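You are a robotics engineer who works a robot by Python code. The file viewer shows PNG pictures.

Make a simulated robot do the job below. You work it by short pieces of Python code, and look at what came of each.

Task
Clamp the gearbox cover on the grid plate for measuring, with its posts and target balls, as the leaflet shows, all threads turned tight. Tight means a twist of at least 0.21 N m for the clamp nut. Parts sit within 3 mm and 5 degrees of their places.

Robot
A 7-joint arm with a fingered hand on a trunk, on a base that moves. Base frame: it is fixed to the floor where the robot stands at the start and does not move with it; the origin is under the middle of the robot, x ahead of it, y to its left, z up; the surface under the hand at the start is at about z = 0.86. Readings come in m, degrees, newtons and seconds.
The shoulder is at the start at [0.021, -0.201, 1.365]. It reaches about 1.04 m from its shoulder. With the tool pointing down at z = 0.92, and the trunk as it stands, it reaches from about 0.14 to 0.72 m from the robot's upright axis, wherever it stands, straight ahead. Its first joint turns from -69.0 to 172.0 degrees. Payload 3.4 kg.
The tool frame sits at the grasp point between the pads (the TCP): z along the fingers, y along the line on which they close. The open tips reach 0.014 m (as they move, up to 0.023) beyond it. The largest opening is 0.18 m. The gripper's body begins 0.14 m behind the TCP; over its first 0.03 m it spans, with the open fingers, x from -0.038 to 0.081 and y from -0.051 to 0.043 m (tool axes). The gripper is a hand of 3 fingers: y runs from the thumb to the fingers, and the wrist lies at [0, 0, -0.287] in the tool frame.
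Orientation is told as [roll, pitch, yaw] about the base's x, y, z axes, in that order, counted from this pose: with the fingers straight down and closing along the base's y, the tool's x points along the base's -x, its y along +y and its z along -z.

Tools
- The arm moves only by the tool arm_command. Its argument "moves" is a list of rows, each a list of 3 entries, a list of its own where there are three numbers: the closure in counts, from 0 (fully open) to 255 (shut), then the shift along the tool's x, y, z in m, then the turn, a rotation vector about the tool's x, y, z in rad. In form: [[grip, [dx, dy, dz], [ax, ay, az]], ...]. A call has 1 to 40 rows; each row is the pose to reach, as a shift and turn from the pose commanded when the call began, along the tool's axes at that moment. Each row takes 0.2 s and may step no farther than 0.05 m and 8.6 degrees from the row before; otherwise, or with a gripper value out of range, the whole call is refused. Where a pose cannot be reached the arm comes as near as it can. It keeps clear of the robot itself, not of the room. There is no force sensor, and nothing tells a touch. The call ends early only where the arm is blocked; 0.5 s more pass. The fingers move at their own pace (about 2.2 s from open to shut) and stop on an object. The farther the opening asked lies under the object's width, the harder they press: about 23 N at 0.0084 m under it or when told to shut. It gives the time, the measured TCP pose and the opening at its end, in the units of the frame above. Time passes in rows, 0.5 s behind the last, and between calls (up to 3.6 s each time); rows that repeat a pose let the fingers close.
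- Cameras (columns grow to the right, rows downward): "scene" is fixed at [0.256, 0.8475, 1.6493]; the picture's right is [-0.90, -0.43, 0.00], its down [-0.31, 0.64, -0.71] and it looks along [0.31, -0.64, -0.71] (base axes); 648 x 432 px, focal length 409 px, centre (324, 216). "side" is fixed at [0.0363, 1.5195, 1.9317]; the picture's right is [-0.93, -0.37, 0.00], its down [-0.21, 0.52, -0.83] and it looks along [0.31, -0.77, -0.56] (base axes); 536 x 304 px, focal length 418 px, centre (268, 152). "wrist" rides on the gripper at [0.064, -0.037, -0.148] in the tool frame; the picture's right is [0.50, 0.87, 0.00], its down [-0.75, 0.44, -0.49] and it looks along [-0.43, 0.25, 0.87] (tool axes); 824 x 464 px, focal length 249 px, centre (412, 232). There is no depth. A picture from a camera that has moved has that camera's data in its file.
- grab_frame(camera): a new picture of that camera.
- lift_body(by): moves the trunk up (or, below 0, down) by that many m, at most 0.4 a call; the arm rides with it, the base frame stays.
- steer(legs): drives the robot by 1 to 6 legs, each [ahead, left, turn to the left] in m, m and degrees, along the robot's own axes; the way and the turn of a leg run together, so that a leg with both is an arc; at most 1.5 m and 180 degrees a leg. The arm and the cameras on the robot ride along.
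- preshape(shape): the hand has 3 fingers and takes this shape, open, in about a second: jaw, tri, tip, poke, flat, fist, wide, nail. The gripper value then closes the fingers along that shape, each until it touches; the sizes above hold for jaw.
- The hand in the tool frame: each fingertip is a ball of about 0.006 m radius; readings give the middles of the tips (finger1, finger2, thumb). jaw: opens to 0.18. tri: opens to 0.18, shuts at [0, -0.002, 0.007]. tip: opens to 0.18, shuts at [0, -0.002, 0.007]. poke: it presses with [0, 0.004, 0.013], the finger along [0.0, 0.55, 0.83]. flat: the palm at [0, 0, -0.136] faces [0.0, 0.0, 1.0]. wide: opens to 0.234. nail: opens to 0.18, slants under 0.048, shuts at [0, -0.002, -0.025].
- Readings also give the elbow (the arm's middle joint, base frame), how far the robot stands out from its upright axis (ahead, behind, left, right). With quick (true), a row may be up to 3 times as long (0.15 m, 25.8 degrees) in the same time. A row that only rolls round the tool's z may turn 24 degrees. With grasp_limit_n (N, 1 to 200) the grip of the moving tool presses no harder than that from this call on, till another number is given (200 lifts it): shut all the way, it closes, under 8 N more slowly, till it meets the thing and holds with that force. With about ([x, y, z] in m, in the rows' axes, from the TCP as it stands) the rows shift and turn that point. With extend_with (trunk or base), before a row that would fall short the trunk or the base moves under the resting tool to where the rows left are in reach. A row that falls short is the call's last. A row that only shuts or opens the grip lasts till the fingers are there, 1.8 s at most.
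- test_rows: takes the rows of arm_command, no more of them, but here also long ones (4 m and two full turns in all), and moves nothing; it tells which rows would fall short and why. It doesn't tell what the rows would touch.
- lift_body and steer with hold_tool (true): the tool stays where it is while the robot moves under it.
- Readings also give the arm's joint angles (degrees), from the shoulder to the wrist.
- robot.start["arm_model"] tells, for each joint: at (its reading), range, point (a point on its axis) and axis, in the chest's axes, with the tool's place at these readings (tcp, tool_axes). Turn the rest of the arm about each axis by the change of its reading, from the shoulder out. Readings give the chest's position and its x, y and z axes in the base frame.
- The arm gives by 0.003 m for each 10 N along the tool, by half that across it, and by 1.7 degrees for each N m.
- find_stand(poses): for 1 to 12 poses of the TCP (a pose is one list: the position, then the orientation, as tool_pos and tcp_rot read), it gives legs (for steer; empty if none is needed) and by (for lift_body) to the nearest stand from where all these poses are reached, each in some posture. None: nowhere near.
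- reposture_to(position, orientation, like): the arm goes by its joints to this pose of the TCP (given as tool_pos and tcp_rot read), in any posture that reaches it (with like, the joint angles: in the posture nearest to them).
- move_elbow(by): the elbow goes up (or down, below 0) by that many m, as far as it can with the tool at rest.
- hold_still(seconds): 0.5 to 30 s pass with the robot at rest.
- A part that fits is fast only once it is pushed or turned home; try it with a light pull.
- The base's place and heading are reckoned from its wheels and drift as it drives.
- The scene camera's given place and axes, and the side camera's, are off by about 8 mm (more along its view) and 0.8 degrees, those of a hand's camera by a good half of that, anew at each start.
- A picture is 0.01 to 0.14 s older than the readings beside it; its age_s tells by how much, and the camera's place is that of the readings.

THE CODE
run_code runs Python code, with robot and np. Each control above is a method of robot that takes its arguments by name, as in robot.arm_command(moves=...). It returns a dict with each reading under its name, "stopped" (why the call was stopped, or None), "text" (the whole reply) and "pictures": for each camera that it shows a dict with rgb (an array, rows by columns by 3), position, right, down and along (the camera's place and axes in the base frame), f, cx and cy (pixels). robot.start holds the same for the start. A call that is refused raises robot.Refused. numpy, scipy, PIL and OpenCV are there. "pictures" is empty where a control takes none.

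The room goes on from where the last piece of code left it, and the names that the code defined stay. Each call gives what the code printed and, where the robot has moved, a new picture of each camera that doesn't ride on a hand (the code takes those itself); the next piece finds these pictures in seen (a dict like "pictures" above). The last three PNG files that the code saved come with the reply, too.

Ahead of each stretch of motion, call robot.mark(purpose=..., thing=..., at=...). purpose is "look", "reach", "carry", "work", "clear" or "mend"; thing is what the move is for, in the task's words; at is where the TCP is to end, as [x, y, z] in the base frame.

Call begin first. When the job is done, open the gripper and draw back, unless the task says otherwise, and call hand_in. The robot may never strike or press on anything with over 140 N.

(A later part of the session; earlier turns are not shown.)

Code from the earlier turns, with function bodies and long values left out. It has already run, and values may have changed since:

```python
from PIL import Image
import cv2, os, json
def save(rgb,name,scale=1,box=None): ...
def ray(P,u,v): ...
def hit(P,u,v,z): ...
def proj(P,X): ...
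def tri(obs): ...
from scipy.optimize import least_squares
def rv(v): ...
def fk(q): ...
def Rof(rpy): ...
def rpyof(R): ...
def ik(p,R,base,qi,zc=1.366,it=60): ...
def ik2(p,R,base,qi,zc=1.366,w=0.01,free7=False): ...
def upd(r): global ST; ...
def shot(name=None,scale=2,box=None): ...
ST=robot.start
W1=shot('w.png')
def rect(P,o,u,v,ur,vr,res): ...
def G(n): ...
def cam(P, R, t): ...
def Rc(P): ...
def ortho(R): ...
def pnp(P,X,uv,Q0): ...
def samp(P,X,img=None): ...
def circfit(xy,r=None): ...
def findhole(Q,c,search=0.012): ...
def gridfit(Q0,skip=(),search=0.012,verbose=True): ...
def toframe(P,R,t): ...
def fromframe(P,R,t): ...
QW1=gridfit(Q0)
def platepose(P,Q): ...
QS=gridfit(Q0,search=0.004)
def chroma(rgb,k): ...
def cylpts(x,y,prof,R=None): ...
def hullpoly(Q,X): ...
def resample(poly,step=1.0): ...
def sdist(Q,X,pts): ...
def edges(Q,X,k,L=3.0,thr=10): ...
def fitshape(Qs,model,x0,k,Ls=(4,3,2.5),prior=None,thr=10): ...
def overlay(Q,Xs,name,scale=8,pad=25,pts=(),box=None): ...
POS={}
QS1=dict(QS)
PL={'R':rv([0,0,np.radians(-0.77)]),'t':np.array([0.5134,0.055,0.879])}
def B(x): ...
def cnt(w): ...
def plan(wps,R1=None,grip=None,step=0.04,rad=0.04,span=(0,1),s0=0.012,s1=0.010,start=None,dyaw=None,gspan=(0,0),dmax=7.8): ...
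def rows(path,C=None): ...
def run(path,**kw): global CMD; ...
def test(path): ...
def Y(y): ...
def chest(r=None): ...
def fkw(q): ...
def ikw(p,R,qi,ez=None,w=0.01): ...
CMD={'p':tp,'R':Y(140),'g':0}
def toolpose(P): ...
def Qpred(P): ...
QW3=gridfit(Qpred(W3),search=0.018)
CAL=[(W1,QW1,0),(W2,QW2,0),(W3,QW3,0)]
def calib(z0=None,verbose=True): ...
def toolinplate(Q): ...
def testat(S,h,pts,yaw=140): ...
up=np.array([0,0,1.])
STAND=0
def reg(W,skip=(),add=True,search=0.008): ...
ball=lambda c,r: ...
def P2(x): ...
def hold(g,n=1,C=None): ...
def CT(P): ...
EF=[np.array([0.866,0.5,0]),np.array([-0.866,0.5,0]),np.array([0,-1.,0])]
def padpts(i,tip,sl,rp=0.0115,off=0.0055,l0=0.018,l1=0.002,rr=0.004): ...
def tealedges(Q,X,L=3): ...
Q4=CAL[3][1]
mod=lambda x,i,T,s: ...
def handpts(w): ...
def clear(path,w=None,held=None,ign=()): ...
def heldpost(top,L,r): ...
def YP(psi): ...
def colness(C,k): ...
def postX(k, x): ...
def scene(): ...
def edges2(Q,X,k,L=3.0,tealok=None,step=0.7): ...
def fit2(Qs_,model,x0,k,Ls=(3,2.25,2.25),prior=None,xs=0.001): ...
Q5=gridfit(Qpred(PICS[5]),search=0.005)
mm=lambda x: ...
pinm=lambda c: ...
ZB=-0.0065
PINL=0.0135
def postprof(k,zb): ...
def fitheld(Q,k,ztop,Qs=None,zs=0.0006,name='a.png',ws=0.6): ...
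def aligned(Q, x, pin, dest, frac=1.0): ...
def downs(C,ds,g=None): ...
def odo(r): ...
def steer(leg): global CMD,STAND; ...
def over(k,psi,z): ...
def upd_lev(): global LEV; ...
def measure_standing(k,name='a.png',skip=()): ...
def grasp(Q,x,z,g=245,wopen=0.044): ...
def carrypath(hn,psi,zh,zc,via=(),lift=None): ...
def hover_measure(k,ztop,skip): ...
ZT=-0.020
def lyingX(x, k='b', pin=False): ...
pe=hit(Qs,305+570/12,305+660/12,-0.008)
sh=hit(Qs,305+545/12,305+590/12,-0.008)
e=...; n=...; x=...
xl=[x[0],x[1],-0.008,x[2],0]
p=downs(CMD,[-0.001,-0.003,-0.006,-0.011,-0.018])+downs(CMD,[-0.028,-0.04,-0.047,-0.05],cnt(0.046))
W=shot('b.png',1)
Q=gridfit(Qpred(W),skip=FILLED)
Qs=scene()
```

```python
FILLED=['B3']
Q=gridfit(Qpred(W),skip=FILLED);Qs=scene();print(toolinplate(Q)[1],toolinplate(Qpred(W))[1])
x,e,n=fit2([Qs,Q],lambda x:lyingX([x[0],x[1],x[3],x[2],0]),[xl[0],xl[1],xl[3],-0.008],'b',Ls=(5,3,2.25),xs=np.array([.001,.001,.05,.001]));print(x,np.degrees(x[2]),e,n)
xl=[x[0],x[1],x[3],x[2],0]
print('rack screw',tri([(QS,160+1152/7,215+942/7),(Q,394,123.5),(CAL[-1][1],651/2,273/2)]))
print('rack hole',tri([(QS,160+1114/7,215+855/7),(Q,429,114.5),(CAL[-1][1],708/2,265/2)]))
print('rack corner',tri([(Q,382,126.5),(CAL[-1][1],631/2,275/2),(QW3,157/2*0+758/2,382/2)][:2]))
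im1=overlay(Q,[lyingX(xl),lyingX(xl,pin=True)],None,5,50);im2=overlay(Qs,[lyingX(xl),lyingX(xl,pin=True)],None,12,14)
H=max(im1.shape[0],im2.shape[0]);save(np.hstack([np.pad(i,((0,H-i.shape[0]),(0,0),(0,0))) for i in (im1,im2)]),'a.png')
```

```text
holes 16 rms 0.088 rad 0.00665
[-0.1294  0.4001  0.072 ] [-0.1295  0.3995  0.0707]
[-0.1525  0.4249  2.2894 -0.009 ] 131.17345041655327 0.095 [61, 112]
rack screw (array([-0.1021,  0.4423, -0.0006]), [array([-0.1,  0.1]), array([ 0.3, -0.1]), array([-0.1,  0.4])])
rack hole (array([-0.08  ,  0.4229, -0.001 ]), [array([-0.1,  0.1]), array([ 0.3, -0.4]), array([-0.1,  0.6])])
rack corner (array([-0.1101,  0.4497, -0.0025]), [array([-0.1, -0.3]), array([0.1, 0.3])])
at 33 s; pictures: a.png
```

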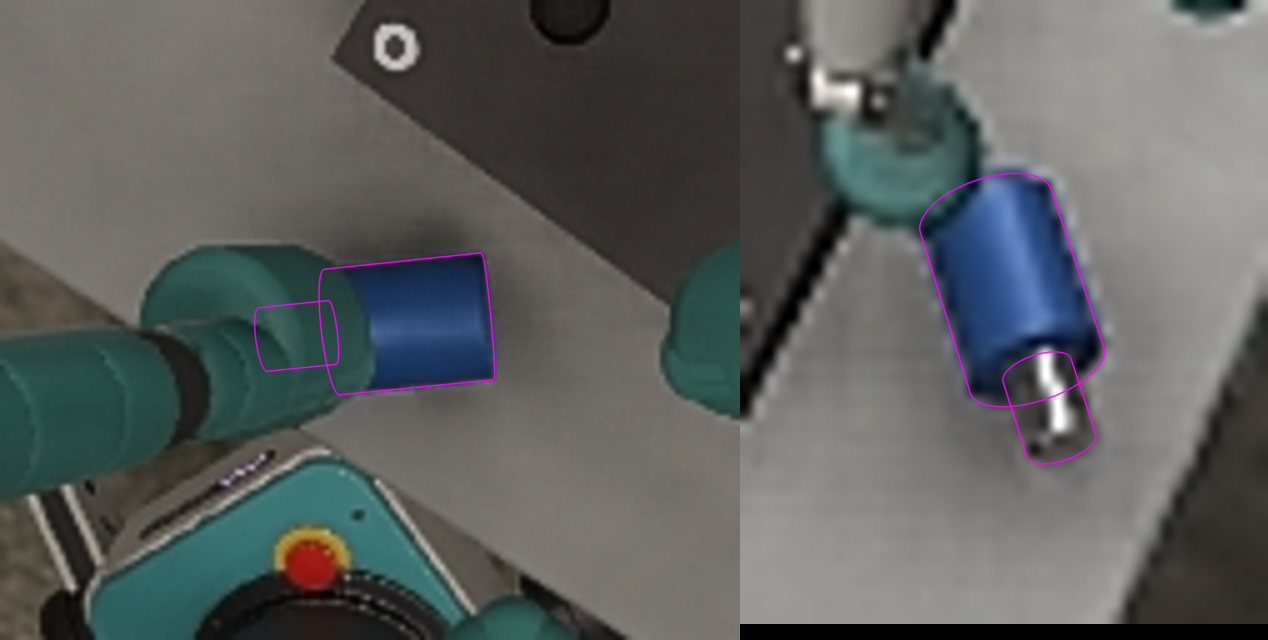

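```python
def profile(Qc,Rt,pt,i,ttl=''):
    e=Rt@EF[i];z=Rt@up;res=0.00015
    im=rect(Qc,pt,e,-z,(-0.01,0.08),(-0.035,0.06),res).copy()
    for a in np.arange(-0.01,0.08,0.01): cv2.line(im,(int((a+0.01)/res),0),(int((a+0.01)/res),im.shape[0]),(255,255,0) if abs(a)<1e-6 else (255,255,255),1)
    for a in np.arange(-0.03,0.06,0.01): cv2.line(im,(0,int((0.06-a)/res)),(im.shape[1],int((0.06-a)/res)),(255,255,0) if abs(a)<1e-6 else (255,255,255),1)
    v=pt-Qc['position'];print('view dir in finger frame (radial,lateral,z)',np.round(np.array([v@e,v@np.cross(z,e),v@z])/np.linalg.norm(v),2))
    return im
Rt,pt=toolinplate(Q);print(W['tips'])
ims=[profile(Qs,Rt,pt,1),profile(Q,Rt,pt,0),profile(Q,Rt,pt,2)]
save(np.hstack(ims),'a.png')
```

```text
[[0.0261, 0.0148, 0.0068], [-0.0246, 0.0144, 0.0063], [0.0004, -0.0287, 0.0072]]
view dir in finger frame (radial,lateral,z) [ 0.13 -0.49  0.86]
view dir in finger frame (radial,lateral,z) [-0.2   0.37  0.91]
view dir in finger frame (radial,lateral,z) [-0.22 -0.36  0.91]
at 33 s; pictures: a.png
```

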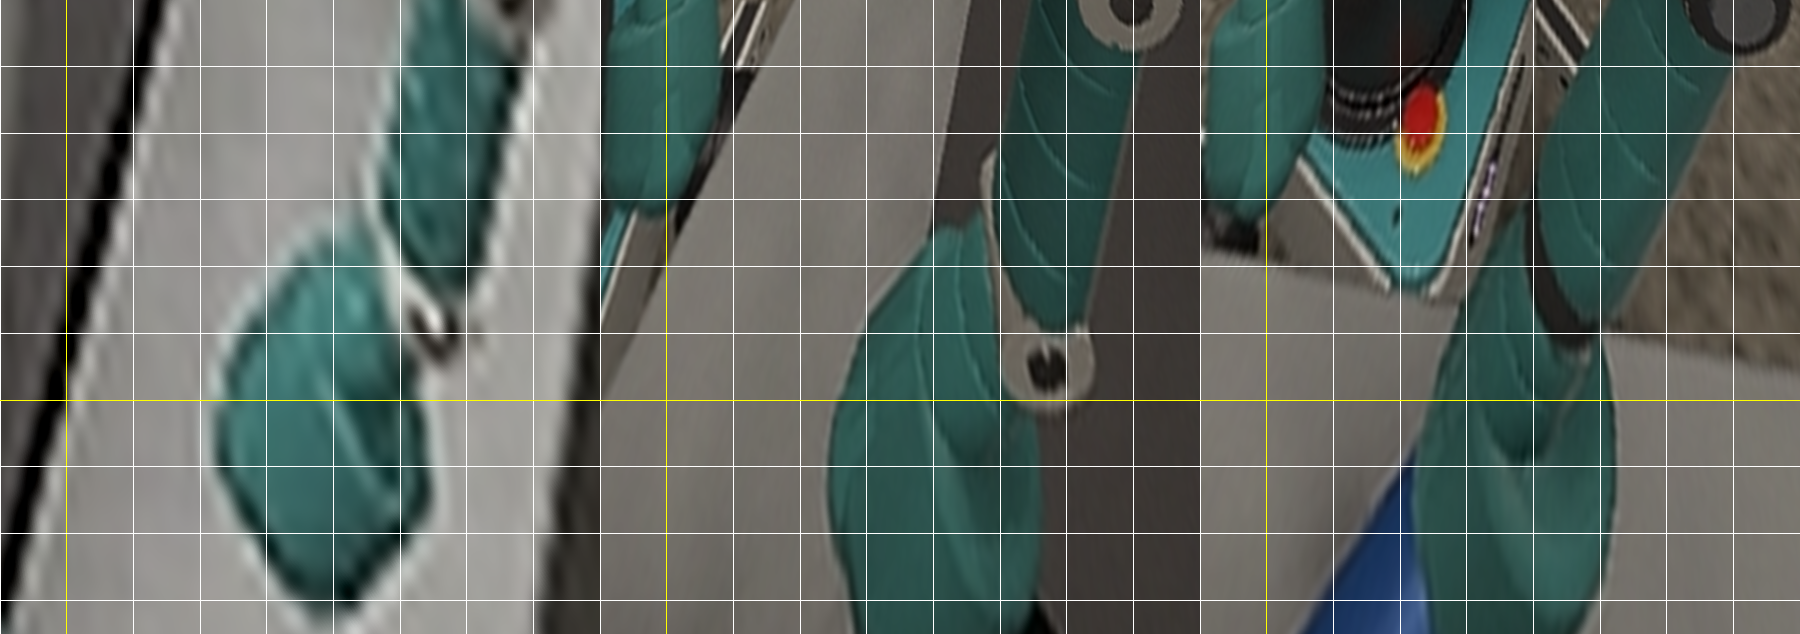

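```python
QsT=toframe(Qs,Rt,pt)
T46=np.array([e*0.029+0.007*up for e in EF]);T180=np.array([e*0.096+0.007*up for e in EF])
R1_,p1_=toolinplate(QW1)
sets=[(CT(W1),T180,0),(toframe(QS1,R1_,p1_),T180,0),(CT(W),T46,1),(QsT,T46,1)]
def mod(x,i,T,s):
    tip=T[i]+x[7:10]+EF[i]*x[10]
    return np.vstack([padpts(i,tip,x[s],*x[3:7],rr=abs(x[2])),ball(tip,0.006)[::6]])
x=np.array([0.0,0.55,0.003,0.0115,0.0055,0.018,0.002,0,0,0.002,0]);xs=np.array([.1,.1]+[.001]*9)
for L in (5,4,3,2.5):
    E=[[tealedges(C,mod(x,i,T,s),L if C['f']<300 else 2.5) for i in range(3)] for C,T,s in sets]
    f=lambda d:np.concatenate([sdist(C,mod(x+d*xs,i,T,s),E[j][i])*(1 if C['f']<300 else 2) for j,(C,T,s) in enumerate(sets) for i in range(3) if len(E[j][i])]+[(x+d*xs)[7:11]/0.002])
    s_=least_squares(f,np.zeros(11),loss='cauchy',f_scale=0.6,max_nfev=15,jac='3-point');x=x+s_.x*xs
print(np.degrees(x[:2]),x[2:]*1000,np.median(np.abs(s_.fun)));PADX=x.copy()
X=mod(x,2,T46,1);print('lowest',X[:,2].max(),'at r',-X[X[:,2].argmax(),1],'outer',-X[:,1].min(),'at z',X[X[:,1].argmin(),2],'inner',-X[:,1].max())
im1=overlay(sets[2][0],[mod(x,i,T46,1) for i in range(3)],None,5,12);im2=overlay(sets[3][0],[mod(x,i,T46,1) for i in range(3)],None,11,8)
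H=max(im1.shape[0],im2.shape[0]);save(np.hstack([np.pad(i,((0,H-i.shape[0]),(0,0),(0,0))) for i in (im1,im2)]),'a.png')
```

```text
[-5.8443 24.2969] [ 6.2926 11.6642  5.6658 18.6623  3.0441  0.364   0.5629  3.7298  0.0591] 0.273005000879607
lowest 0.018571614222490193 at r 0.04052131899472235 outer 0.051970153085680475 at z 0.0008511400993709128 inner 0.022496267857771438
at 33 s; pictures: a.png
```

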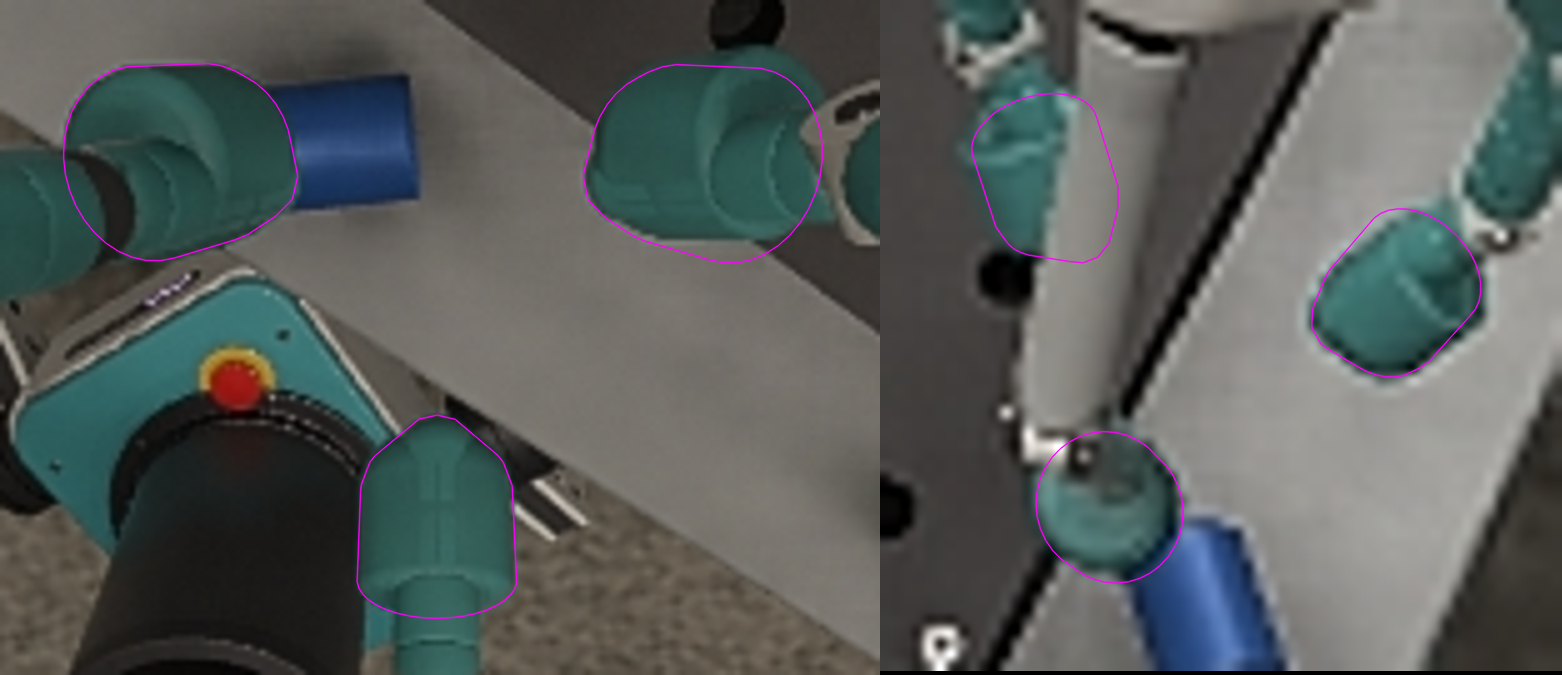

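```python
Z0=0.8825
CAL.append((W,Q,STAND));calib(z0=Z0)
Rt,pt=toolinplate(Q);print(pt)
SL=[np.radians(33),np.radians(33),np.radians(25)]
def fingercloud(r,i):
    tip=EF[i]*r+0.007*up;sl=SL[i]+(0.029-r)*9
    X=[padpts(i,tip,sl,0.0117,0.0057,0.0187,0.003,rr=0.005),ball(tip,0.006)[::9]]
    mid=padpts(i,tip,sl,0.0117,0.0057,0.010,0.003,rr=0.005)[:36];X.append(mid)
    dip=tip+EF[i]*(0.0057*np.cos(sl)+0.033*np.sin(sl))+up*(0.0057*np.sin(sl)-0.033*np.cos(sl))
    pip=EF[i]*(0.058+(r-0.016)*0.5)-0.069*up
    X+=[ball(dip+(pip-dip)*t,0.009)[::17] for t in (0,0.3,0.6,1)]
    return np.vstack(X)
def boxd(X,lo,hi):
    q=np.maximum(np.array(lo)-X,X-np.array(hi));return np.linalg.norm(np.maximum(q,0),axis=1)+np.minimum(q.max(1),0)
def cyld(X,p0,a,L,r):
    d=X-p0;t=d@a;rr=np.linalg.norm(d-t[:,None]*a,axis=1);q=np.c_[np.abs(t-L/2)-L/2,rr-r];return np.linalg.norm(np.maximum(q,0),axis=1)+np.minimum(q.max(1),0)
def pinchpose(top,az,s,alpha,h=0.001,roll=0,lat=0,rc=0.0205,passive=0):
    a=np.array([np.cos(az),np.sin(az),0]);l=np.cross(up,a)
    psi=np.degrees(az)+180-[150,30,-90][passive]
    R=rv(a*np.radians(roll))@rv(l*np.radians(-alpha))@Y(psi)
    Pp=top+a*s+h*up+l*lat;loc=-EF[passive]*rc/2+0.007*up
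    return R,Pp-R@loc
az=xl[3];a_=np.array([np.cos(az),np.sin(az),0]);top=np.array([xl[0],xl[1],-0.0087])-0.030*a_
res=[]
for s in (0.012,0.016,0.020,0.023):
  for alpha in (0,-8,-16,-24):
    for ro in (0.0245,):
        R,p=pinchpose(top,az,s,alpha)
        Xs=[p+fingercloud(ro,i)@R.T for i in range(3)]
        rk=[boxd(X,[-0.110,0.23,-0.03],[0.09,0.45,-0.0015]).min() for X in Xs];X=np.vstack(Xs)
        print(s,alpha,'rack',np.round(np.array(rk)*1000,1),'table',round((X[:,2].min()+0.0205)*1000,1),'post',round(cyld(X,top,a_,0.03,0.012).min()*1000,1),'zaxis',np.round(R[:,2],2))
```

```text
HE deg [ 0.4374 -0.3619 -0.0523] mm [-4.5641  0.6045 -5.7501] plate [ 0.1004  0.0504 -0.2431] [0.5231 0.0597 0.8825]
[[ 0.08 -1.24 -0.7  -0.09  0.02 -0.01]
 [ 0.07  0.03  0.24 -0.05 -0.01  0.01]
 [ 0.04  0.32 -0.39  0.08  0.05 -0.01]
 [-0.32  0.48 -0.31 -0.02 -0.03  0.02]
 [-0.06 -0.32 -0.05 -0.01  0.04 -0.05]
 [ 0.06  0.32  1.06 -0.08 -0.03  0.06]]
[-0.1294  0.4003  0.0682]
0.012 0 rack [-7.7 42.2  1.3] table 2.3 post 3.5 zaxis [ 0.  0. -1.]
0.012 -8 rack [-6.3 42.2  1.7] table 1.3 post 3.4 zaxis [ 0.09 -0.1  -0.99]
0.012 -16 rack [-3.  42.2  2.1] table 0.3 post 3.3 zaxis [ 0.18 -0.21 -0.96]
0.012 -24 rack [ 2.7 42.2  1.9] table -0.9 post 3.3 zaxis [ 0.27 -0.31 -0.91]
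0.016 0 rack [-6.5 44.9  3.9] table 2.3 post 3.5 zaxis [ 0.  0. -1.]
0.016 -8 rack [-4.5 44.9  4.3] table 1.3 post 3.4 zaxis [ 0.09 -0.1  -0.99]
0.016 -16 rack [-2.1 44.8  4.7] table 0.3 post 3.3 zaxis [ 0.18 -0.21 -0.96]
0.016 -24 rack [ 3.  44.8  4.5] table -0.9 post 3.3 zaxis [ 0.27 -0.31 -0.91]
0.02 0 rack [-4.6 47.5  6.6] table 2.3 post 3.5 zaxis [ 0.  0. -1.]
0.02 -8 rack [-1.9 47.5  7. ] table 1.3 post 3.4 zaxis [ 0.09 -0.1  -0.99]
0.02 -16 rack [-0.3 47.5  7.3] table 0.3 post 3.3 zaxis [ 0.18 -0.21 -0.96]
0.02 -24 rack [ 4.1 47.5  7.2] table -0.9 post 3.3 zaxis [ 0.27 -0.31 -0.91]
0.023 0 rack [-2.7 49.5  8.5] table 2.3 post 3.5 zaxis [ 0.  0. -1.]
0.023 -8 rack [-0.1 49.5  8.9] table 1.3 post 3.4 zaxis [ 0.09 -0.1  -0.99]
0.023 -16 rack [ 0.8 49.4  9.3] table 0.3 post 3.3 zaxis [ 0.18 -0.21 -0.96]
0.023 -24 rack [ 5.3 49.4  9.1] table -0.9 post 3.3 zaxis [ 0.27 -0.31 -0.91]
at 33 s; pictures: none, as the robot has not moved
```

```python
def cmdfor(Q,Rw,pw,g=None):
    # command that brings the tool (measured by Q) to the plate-frame pose Rw,pw
    Rt,pt=toolinplate(Q)
    return {'p':CMD['p']+PL['R']@(pw-pt),'R':PL['R']@(Rw@Rt.T)@PL['R'].T@CMD['R'],'g':CMD['g'] if g is None else g}
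Rg,pg=pinchpose(top,az,0.0235,-11,h=0.0018)
A=cmdfor(Q,Rg,pg+0.027*up,cnt(0.0375))
robot.mark(purpose='mend',thing='rest post',at=[float(a) for a in B(pg)])
p=plan([A['p']+0.012*up,A['p']],A['R'],A['g'],step=0.012,s1=0.006,rad=0.01,span=(0,0.8))
print(test(p+downs(A,[0.027])).split('\n')[0]);r=run(p);print(r['fingertips'])
W=shot();Q=reg(W,skip=FILLED,add=False);Qs=scene()
x,e,n=fit2([Qs,Q],lambda x:lyingX([x[0],x[1],-0.0087,x[2],0]),[xl[0],xl[1],xl[3]],'b',Ls=(4,3,2.25),xs=np.array([.001,.001,.05]));print(x,np.degrees(x[2]),e,n,xl)
print('want',(pg+0.027*up)*1000,rpyof(Rg))
def pair(ims,name='a.png'):
    H=max(i.shape[0] for i in ims);save(np.hstack([np.pad(i,((0,H-i.shape[0]),(0,0),(0,0))) for i in ims]),name)
pair([overlay(Q,[lyingX(xl),lyingX(xl,pin=True)],None,5,50),overlay(Qs,[lyingX(xl),lyingX(xl,pin=True)],None,10,20)])
```

```text
every row is in reach
t 34.9 pos [0.3818, 0.4742, 0.9109] rot [5.6, 9.6, 161.2] w 0.0381 q [-62.6, 131.3, 23.2, 124.7, -100.6, 54.2, 65.7] stopped None
  rows 5 read-cmd mm [-0.4 -0.2 -0.4] deg [ 0.25 -0.01 -0.33]
[[0.0216, 0.0122, 0.0069], [-0.0217, 0.0131, 0.0069], [-0.0001, -0.0254, 0.0077]]
holes 7 rms 0.067 rad 0.0067
tool in plate mm [-141.53  413.65   27.92] cmd [-142.68  414.15   27.93] rpy [  5.82   9.62 161.43]
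[-0.1514  0.4243  2.2863] 130.9935298668213 0.205 [57, 137] [np.float64(-0.15246824511433688), np.float64(0.4249487987168988), np.float64(-0.008996023475079296), np.float64(2.289408600970382), 0]
want [-142.4446  413.488    28.9271] [  5.5512   9.5115 161.6356]
at 35 s; pictures: scene, side, a.png
```

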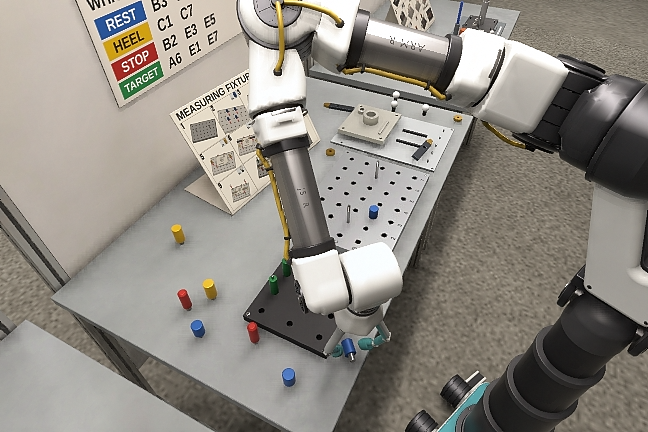

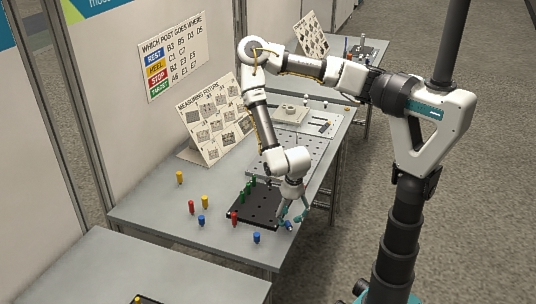

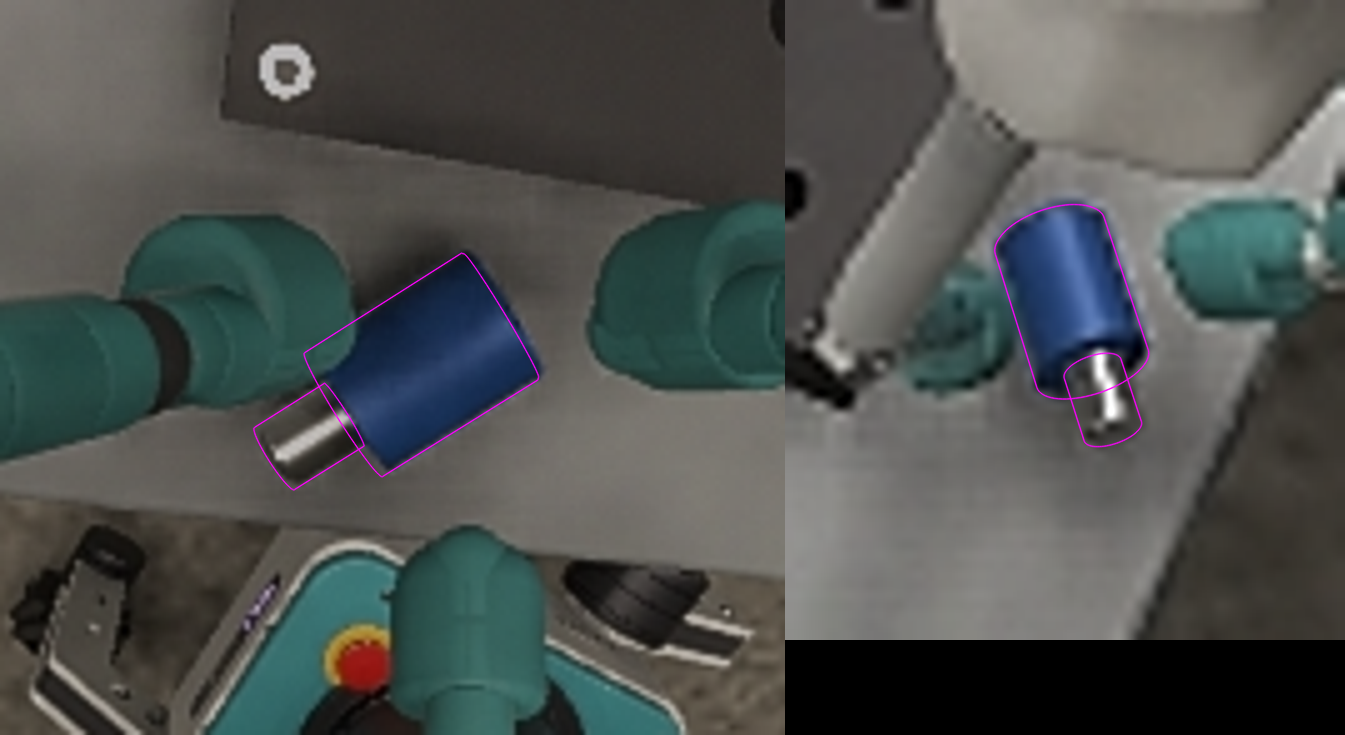

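```python
az=x[2];a_=np.array([np.cos(az),np.sin(az),0]);top=np.array([x[0],x[1],-0.0087])-0.030*a_
Rg,pg=pinchpose(top,az,0.0235,-11,h=0.0018)
A=cmdfor(Q,Rg,pg)
p=downs(A,[-0.021,-0.015,-0.009,-0.005,-0.002,0]);print(test(p).split('\n')[0]);r=run(p)
W=shot();Q=reg(W,skip=FILLED,add=False);Qs=scene();print('want',pg*1000)
xl=[x[0],x[1],-0.0087,x[2],0]
if Q is None: Q=Qpred(W)
pair([overlay(Q,[lyingX(xl),lyingX(xl,pin=True)],None,5,50),overlay(Qs,[lyingX(xl),lyingX(xl,pin=True)],None,10,20)])
```

```text
every row is in reach
t 36.4 pos [0.3825, 0.4735, 0.8856] rot [5.7, 9.6, 161.3] w 0.0381 q [-67.1, 132.6, 23.9, 122.6, -103.2, 52.2, 67.6] stopped None
  rows 6 read-cmd mm [ 0.2 -0.1  0.3] deg [-0.13  0.01 -0.32]
holes 5 rms 0.068 rad 0.00671
tool in plate mm [-141.35  412.93    2.94] cmd [-142.57  413.27    1.94] rpy [  5.83   9.45 161.5 ]
want [-141.4107  412.7737    1.9271]
at 36 s; pictures: scene, side, a.png
```

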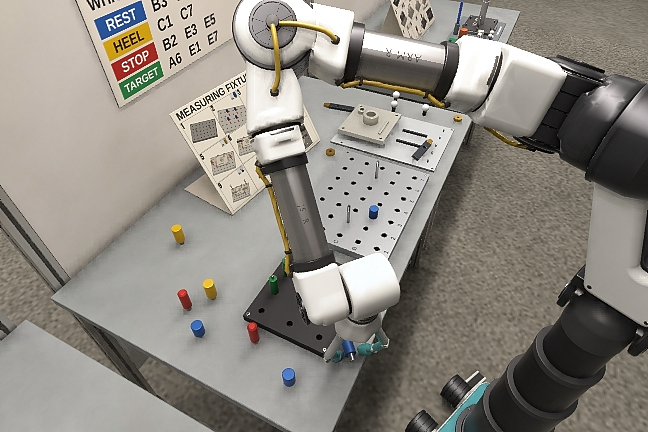

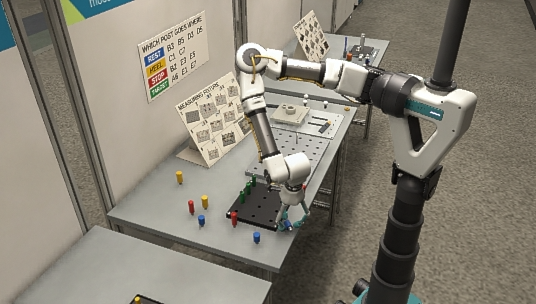

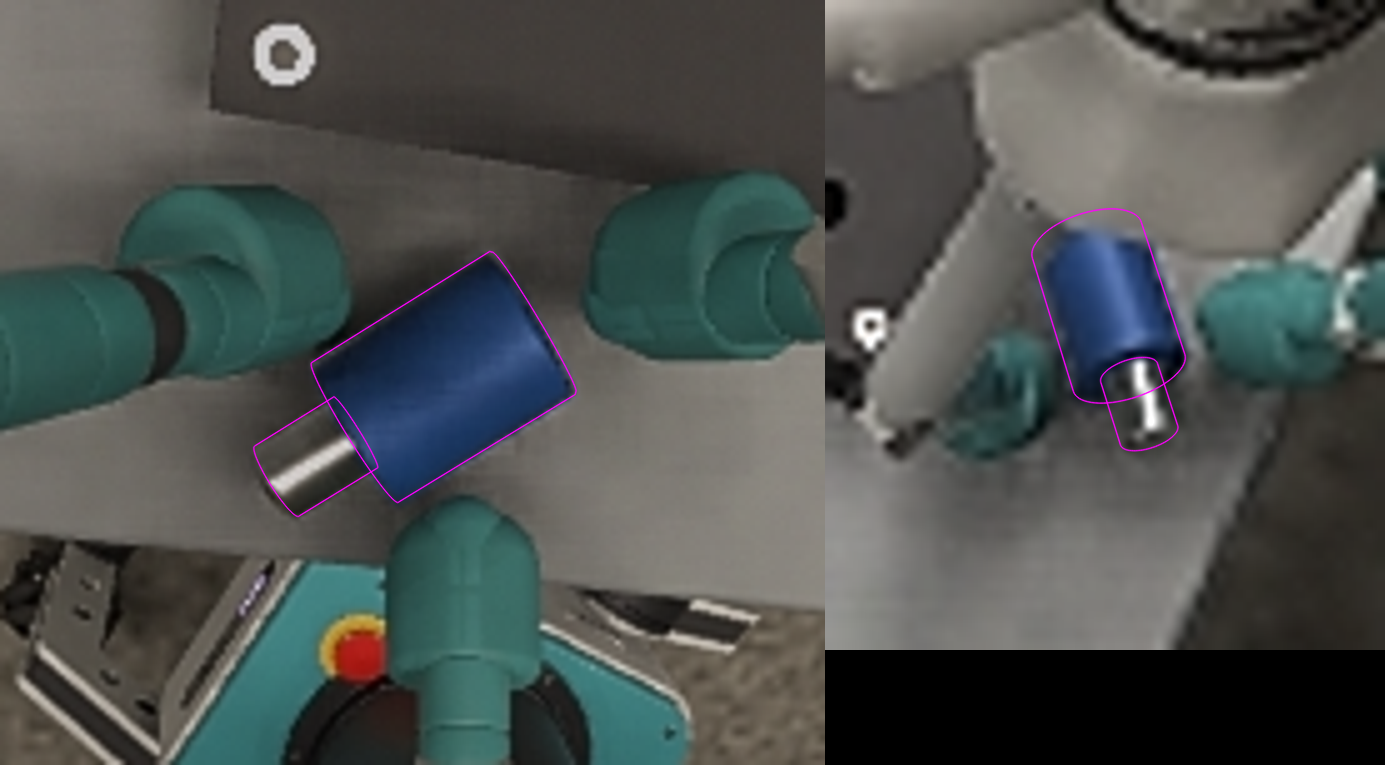

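```python
r=run(hold(255,1),grasp_limit_n=6);print(r['fingertips'])
W=shot();Q=reg(W,skip=FILLED,add=False);Qs=scene()
if Q is None: Q=Qpred(W)
pair([overlay(Q,[lyingX(xl),lyingX(xl,pin=True)],None,5,50),overlay(Qs,[lyingX(xl),lyingX(xl,pin=True)],None,10,20)])
```

```text
t 37.7 pos [0.3827, 0.4736, 0.886] rot [5.6, 9.6, 161.3] w 0.0238 q [-67.0, 132.5, 23.9, 122.6, -103.2, 52.2, 67.6] stopped None
  rows 1 read-cmd mm [0.4 0.  0.7] deg [-0.03 -0.02 -0.3 ]
[[0.0134, 0.0072, 0.0067], [-0.0142, 0.0086, 0.0077], [-0.0003, -0.0171, 0.0071]]
holes 5 rms 0.053 rad 0.00673
tool in plate mm [-141.16  412.88    3.1 ] cmd [-142.57  413.27    1.94] rpy [  5.81   9.45 161.49]
at 38 s; pictures: scene, side, a.png
```

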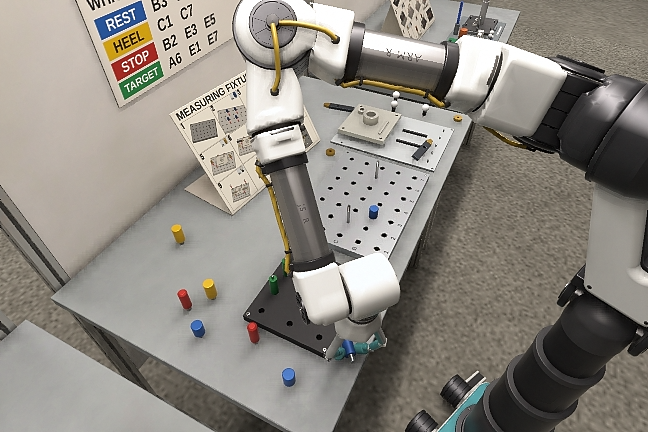

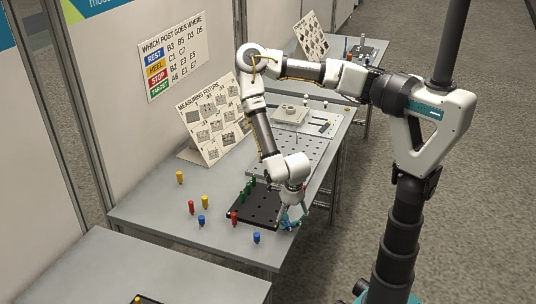

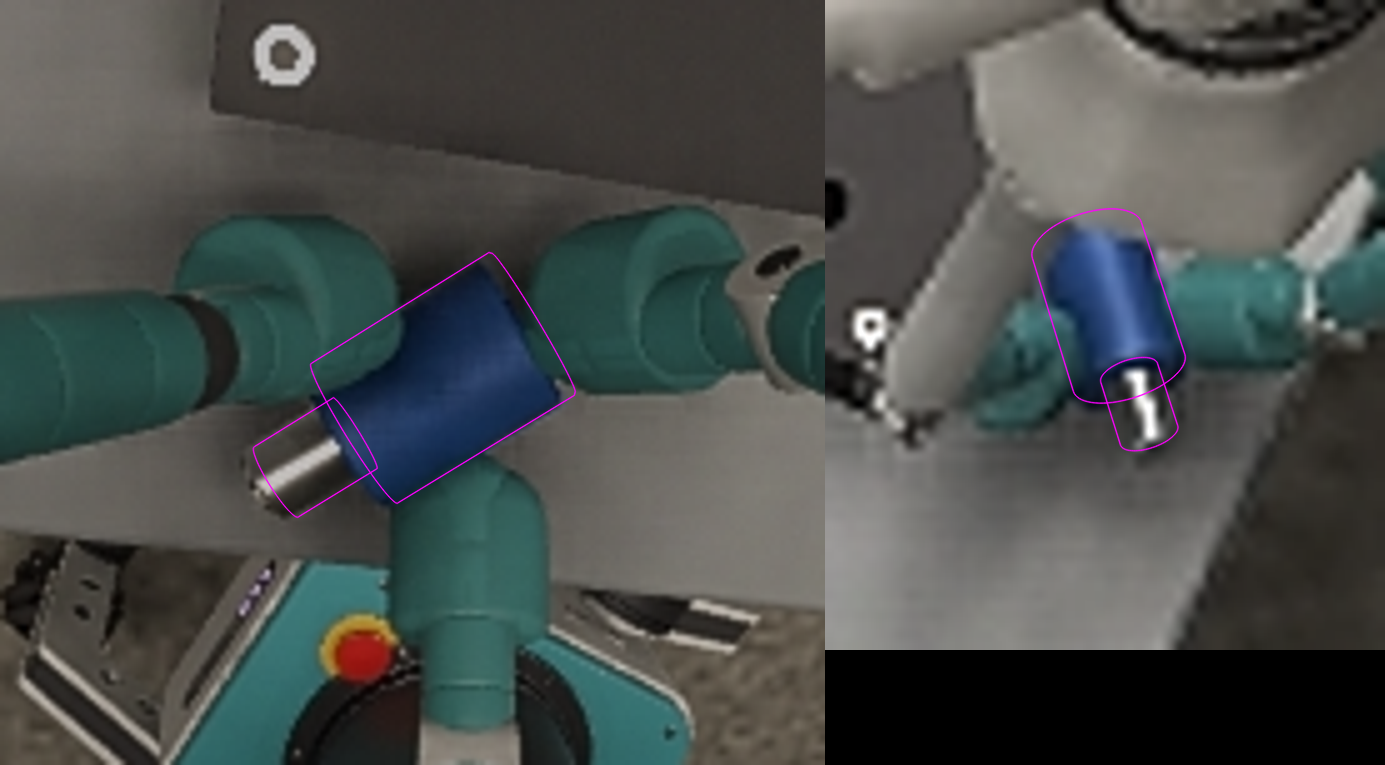

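```python
def fitlying(Qs_,x0,k='b',Ls=(4,3,2.25)):
    x,e,n=fit2(Qs_,lambda x:lyingX(x,k),x0,k,Ls=Ls,xs=np.array([.001,.001,.001,.05,.05]),prior=lambda x:np.array([(x[2]-x0[2])/0.01,(x[4]-x0[4])/0.3]))
    print('lying',np.round(x[:3]*1000,1),'az',round(np.degrees(x[3]),1),'dip',round(np.degrees(x[4]),1),e,n);return x
xl=fitlying([Qs,Q],np.array(xl)+[-0.002,0.002,0,0,0]);W_prev=W
r=run(downs(CMD,[-0.002,-0.005,-0.008]));print(r['fingertips'])
W=shot();Q=reg(W,skip=FILLED,add=False);Qs=scene()
if Q is None: Q=Qpred(W)
xl2=fitlying([Qs,Q],xl+[0,0,0.006,0,0])
crop=lambda P:np.array(Image.fromarray(P['rgb']).crop((350,160,490,270)).resize((700,550),Image.BICUBIC))
pair([crop(W_prev),crop(W),overlay(Qs,[lyingX(xl2),lyingX(xl2,pin=True)],None,10,15)])
```

```text
lying [-153.4  425.1  -11.1] az 130.6 dip 0.1 0.162 [37, 90]
t 38.8 pos [0.382, 0.4742, 0.8938] rot [5.6, 9.6, 161.3] w 0.0217 q [-65.6, 132.1, 23.6, 123.3, -102.4, 52.8, 66.8] stopped None
  rows 3 read-cmd mm [-0.3  0.7  0.5] deg [-0.03 -0.02 -0.3 ]
[[0.0096, 0.0051, 0.0071], [-0.0131, 0.0068, 0.0063], [-0.0003, -0.0153, 0.0067]]
holes 6 rms 0.065 rad 0.00669
tool in plate mm [-140.9   412.97   10.91] cmd [-142.57  413.27    9.94] rpy [  5.8    9.52 161.49]
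lying [-152.8  428.1   -3.2] az 126.2 dip -5.7 0.462 [45, 32]
at 39 s; pictures: scene, side, a.png
```

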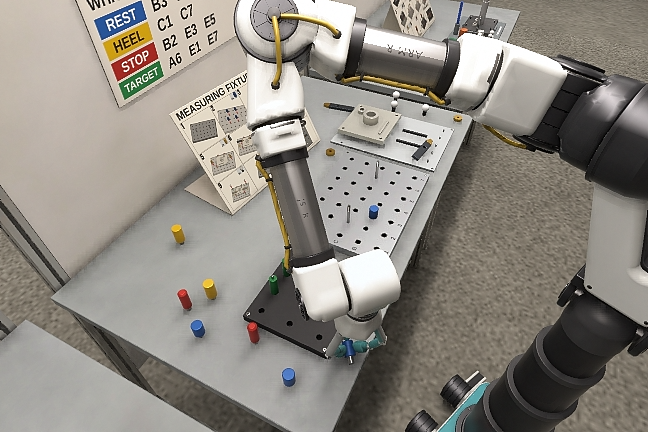

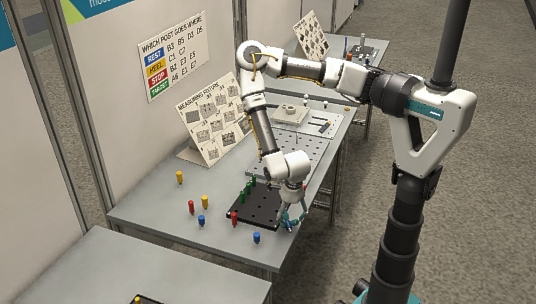

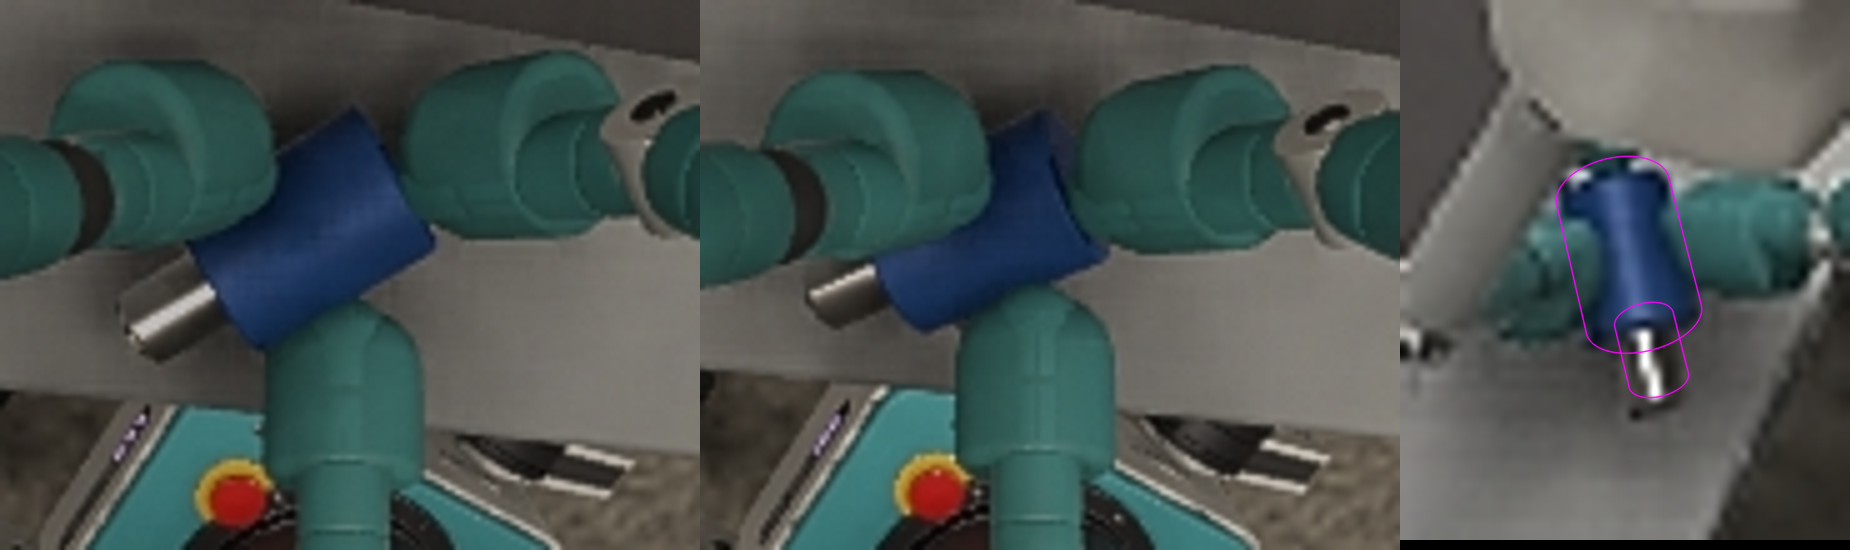

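```python
def both(x,k='b'): return [lyingX(x,k),lyingX(x,k,pin=True)]
# pin end and top-face corners by hand, from the zoomed pictures
pinW=(350+(815-700)/5,160+308/5);print(pinW)
best=[]
for dip in (0,10,20):
  for z in (-0.010,-0.006):
    x0=np.array([xl[0],xl[1],z,np.radians(127),np.radians(dip)])
    x,e,n=fit2([Qs,Q],lambda x:lyingX(x),x0,'b',Ls=(5,3,2.25),xs=np.array([.001,.001,.001,.05,.05]));print(np.round(x[:3]*1000,1),np.round(np.degrees(x[3:]),1),e,n);best.append((e/sum(n),x))
xl2=min(best,key=lambda a:a[0])[1]
Dn=robot.grab_frame(camera='side')['pictures']['side']
pair([overlay(Q,both(xl2),None,9,15),overlay(Qs,both(xl2),None,18,10),np.array(Image.fromarray(Dn['rgb']).crop((275,205,305,240)).resize((480,560),Image.BICUBIC))])
```

```text
(373.0, 221.6)
[-153.   427.7  -12.1] [126.8  13.2] 0.177 [35, 68]
[-156.5  420.4   -8.9] [141.5  -0.3] 0.559 [42, 33]
[-153.   427.7  -12. ] [126.7  13.1] 0.182 [35, 69]
[-152.9  427.4  -12.3] [127.5  14.9] 0.183 [39, 63]
[-153.   427.7  -12. ] [126.8  13.2] 0.169 [35, 69]
[-156.8  422.2   -5.6] [148.   10.7] 0.462 [41, 50]
at 39 s; pictures: a.png
```

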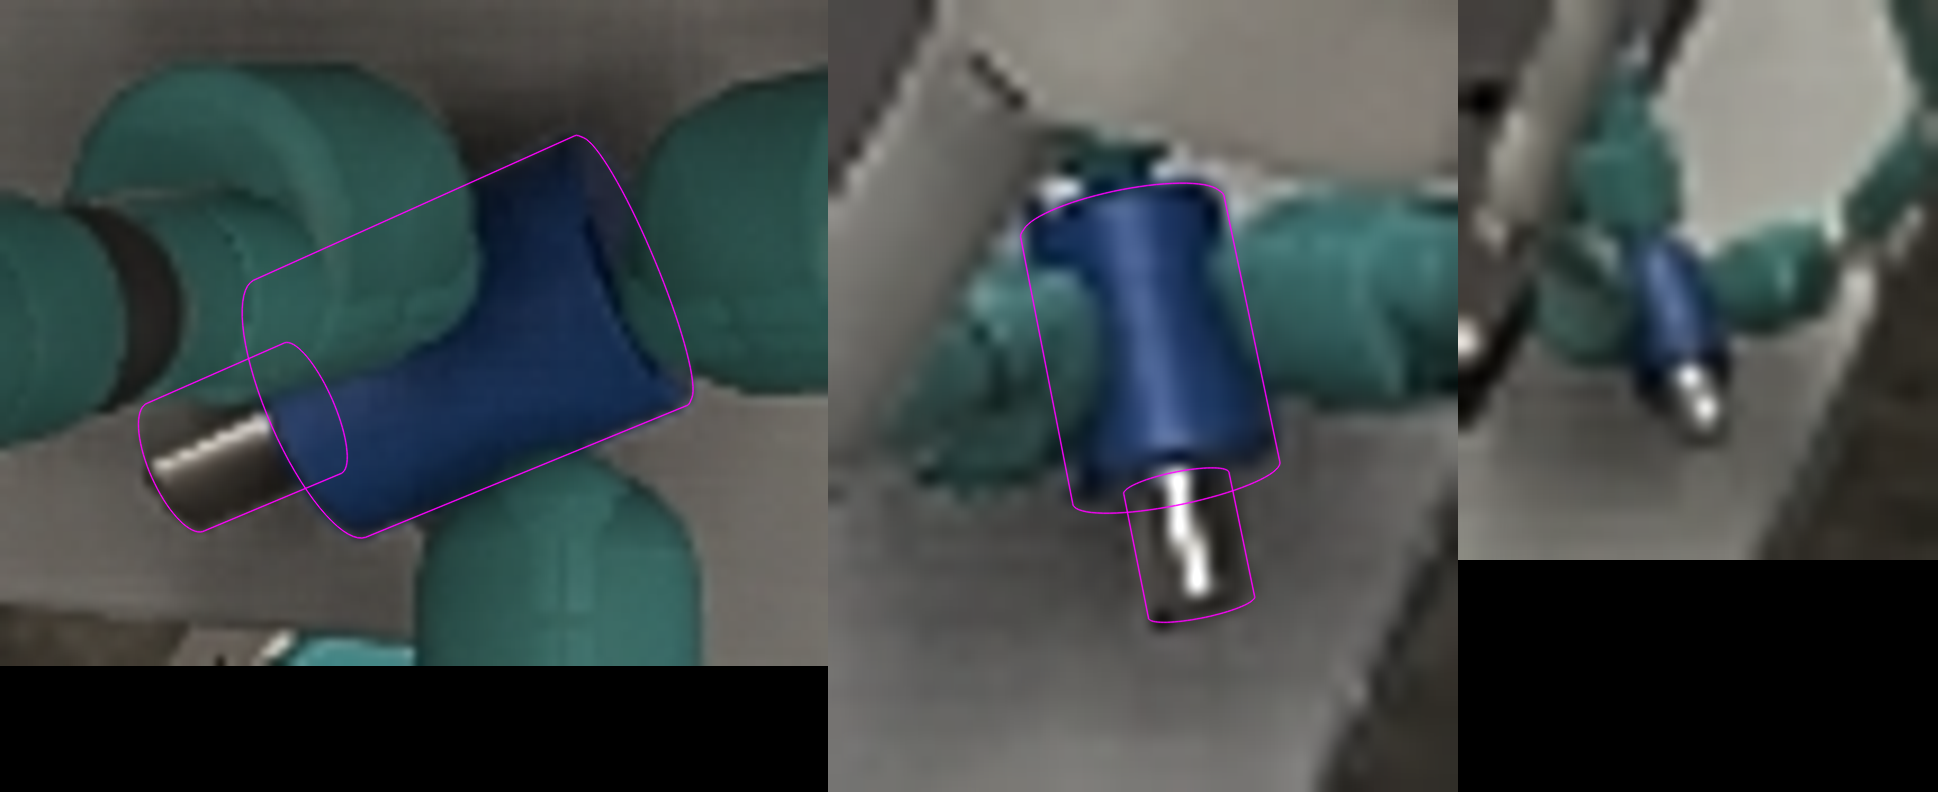

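```python
Qst=[c[1] for c in CAL if c[2]==1]
print(tri([(QW3,305/2,533/2),(Q4,241/2,590/2),(Q5,158/2,644/2),(Qst[0],318/2,165/2),(Qst[1],196,87)]))
print('plate corner bottom',tri([(Qst[0],940/2,552/2),(QS,280+843/8,80+1497/8)]))
for nm,Qc,u,v,c in [('A1 corner',Qst[0],940/2,552/2,[-0.135,0.185]),('E1 corner',Qst[0],1325/2,257/2,[0.135,0.185]),('E1 scene',QS,160+893/7,215+123/7,[0.135,0.185])]:
    zs=np.linspace(-0.03,-0.012,181);d=np.linalg.norm(proj(Qc,np.c_[np.tile(c,(181,1)),zs])-[u,v],axis=1);print(nm,zs[d.argmin()],d.min())
Qc=Qst[0]
pair([overlay(Qc,[],None,12,10,pts=[[[-0.135,0.185,z] for z in(0,-0.02,-0.025)]]),overlay(Qc,[],None,12,10,pts=[[[0.135,0.185,z] for z in(0,-0.02,-0.025)]]),overlay(CAL[4][1],[cylpts(*POS['r1'],postprof('r',ZB))],None,6,14,pts=[[[*(POS['r1']+0.005*np.array([0.96,0.27])),z] for z in(-0.02,-0.025)]])])
```

```text
(array([-0.1776,  0.5972, -0.0215]), [array([-0., -0.]), array([-0.6,  0.6]), array([ 0.5, -1.4]), array([-0. ,  1.8]), array([-0.4, -1.2])])
plate corner bottom (array([-0.1349,  0.1801, -0.0222]), [array([1.3, 1.6]), array([-0.4,  1.1])])
A1 corner -0.0214 1.0062556281931174
E1 corner -0.0194 0.5483009631635143
E1 scene -0.021699999999999997 0.24484383684347943
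at 39 s; pictures: a.png
```

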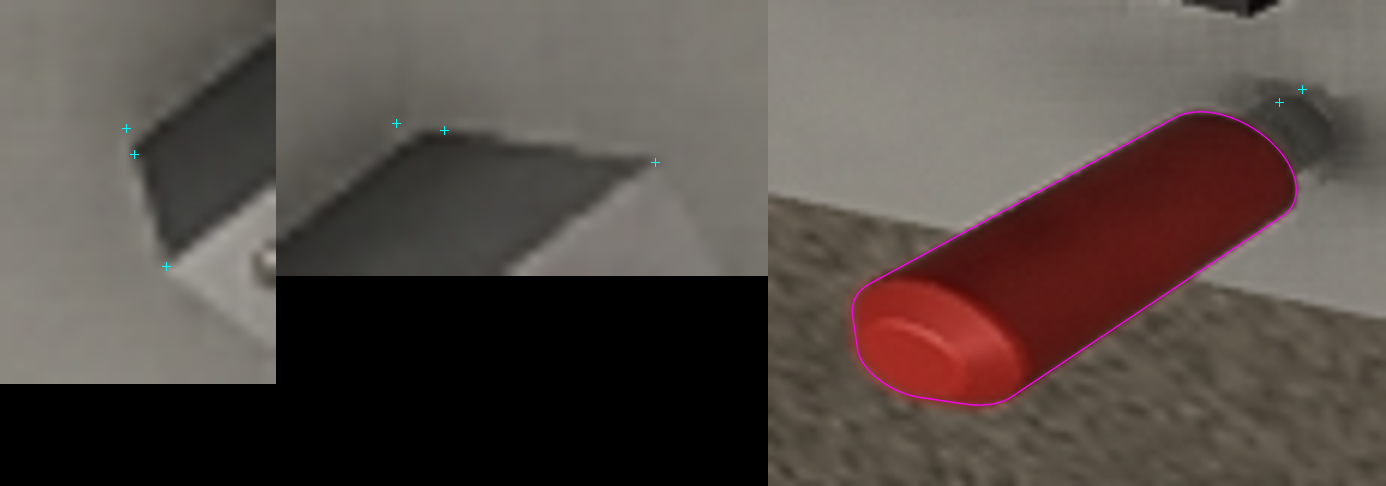

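```python
ZT=-0.022;PINL=0.0153
r=run(downs(CMD,[0.003,0.0065])+downs(CMD,[0.0065],cnt(0.036)))
W=shot();Q=reg(W,skip=FILLED,add=False);Qs=scene()
if Q is None: Q=Qpred(W)
x,e,n=fit2([Qs,Q],lambda x:lyingX([x[0],x[1],-0.010,x[2],0]),[xl2[0],xl2[1],xl2[3]],'b',Ls=(5,3,2.25),xs=np.array([.001,.001,.05]));print(x,np.degrees(x[2]),e,n)
xl=[x[0],x[1],-0.010,x[2],0]
pair([overlay(Q,both(xl),None,5,40),overlay(Qs,both(xl),None,10,15)])
```

```text
t 40.4 pos [0.3839, 0.4739, 0.8882] rot [5.6, 9.6, 161.3] w 0.0348 q [-66.9, 132.6, 23.9, 122.7, -103.1, 52.3, 67.5] stopped None
  rows 3 read-cmd mm [1.6 0.4 1.4] deg [-0.03 -0.02 -0.3 ]
holes 5 rms 0.04 rad 0.00673
tool in plate mm [-141.25  413.25    4.08] cmd [-142.57  413.27    3.44] rpy [  5.84   9.42 161.49]
[-0.1526  0.4288  2.2244] 127.45061643645714 0.117 [59, 161]
at 40 s; pictures: scene, side, a.png
```

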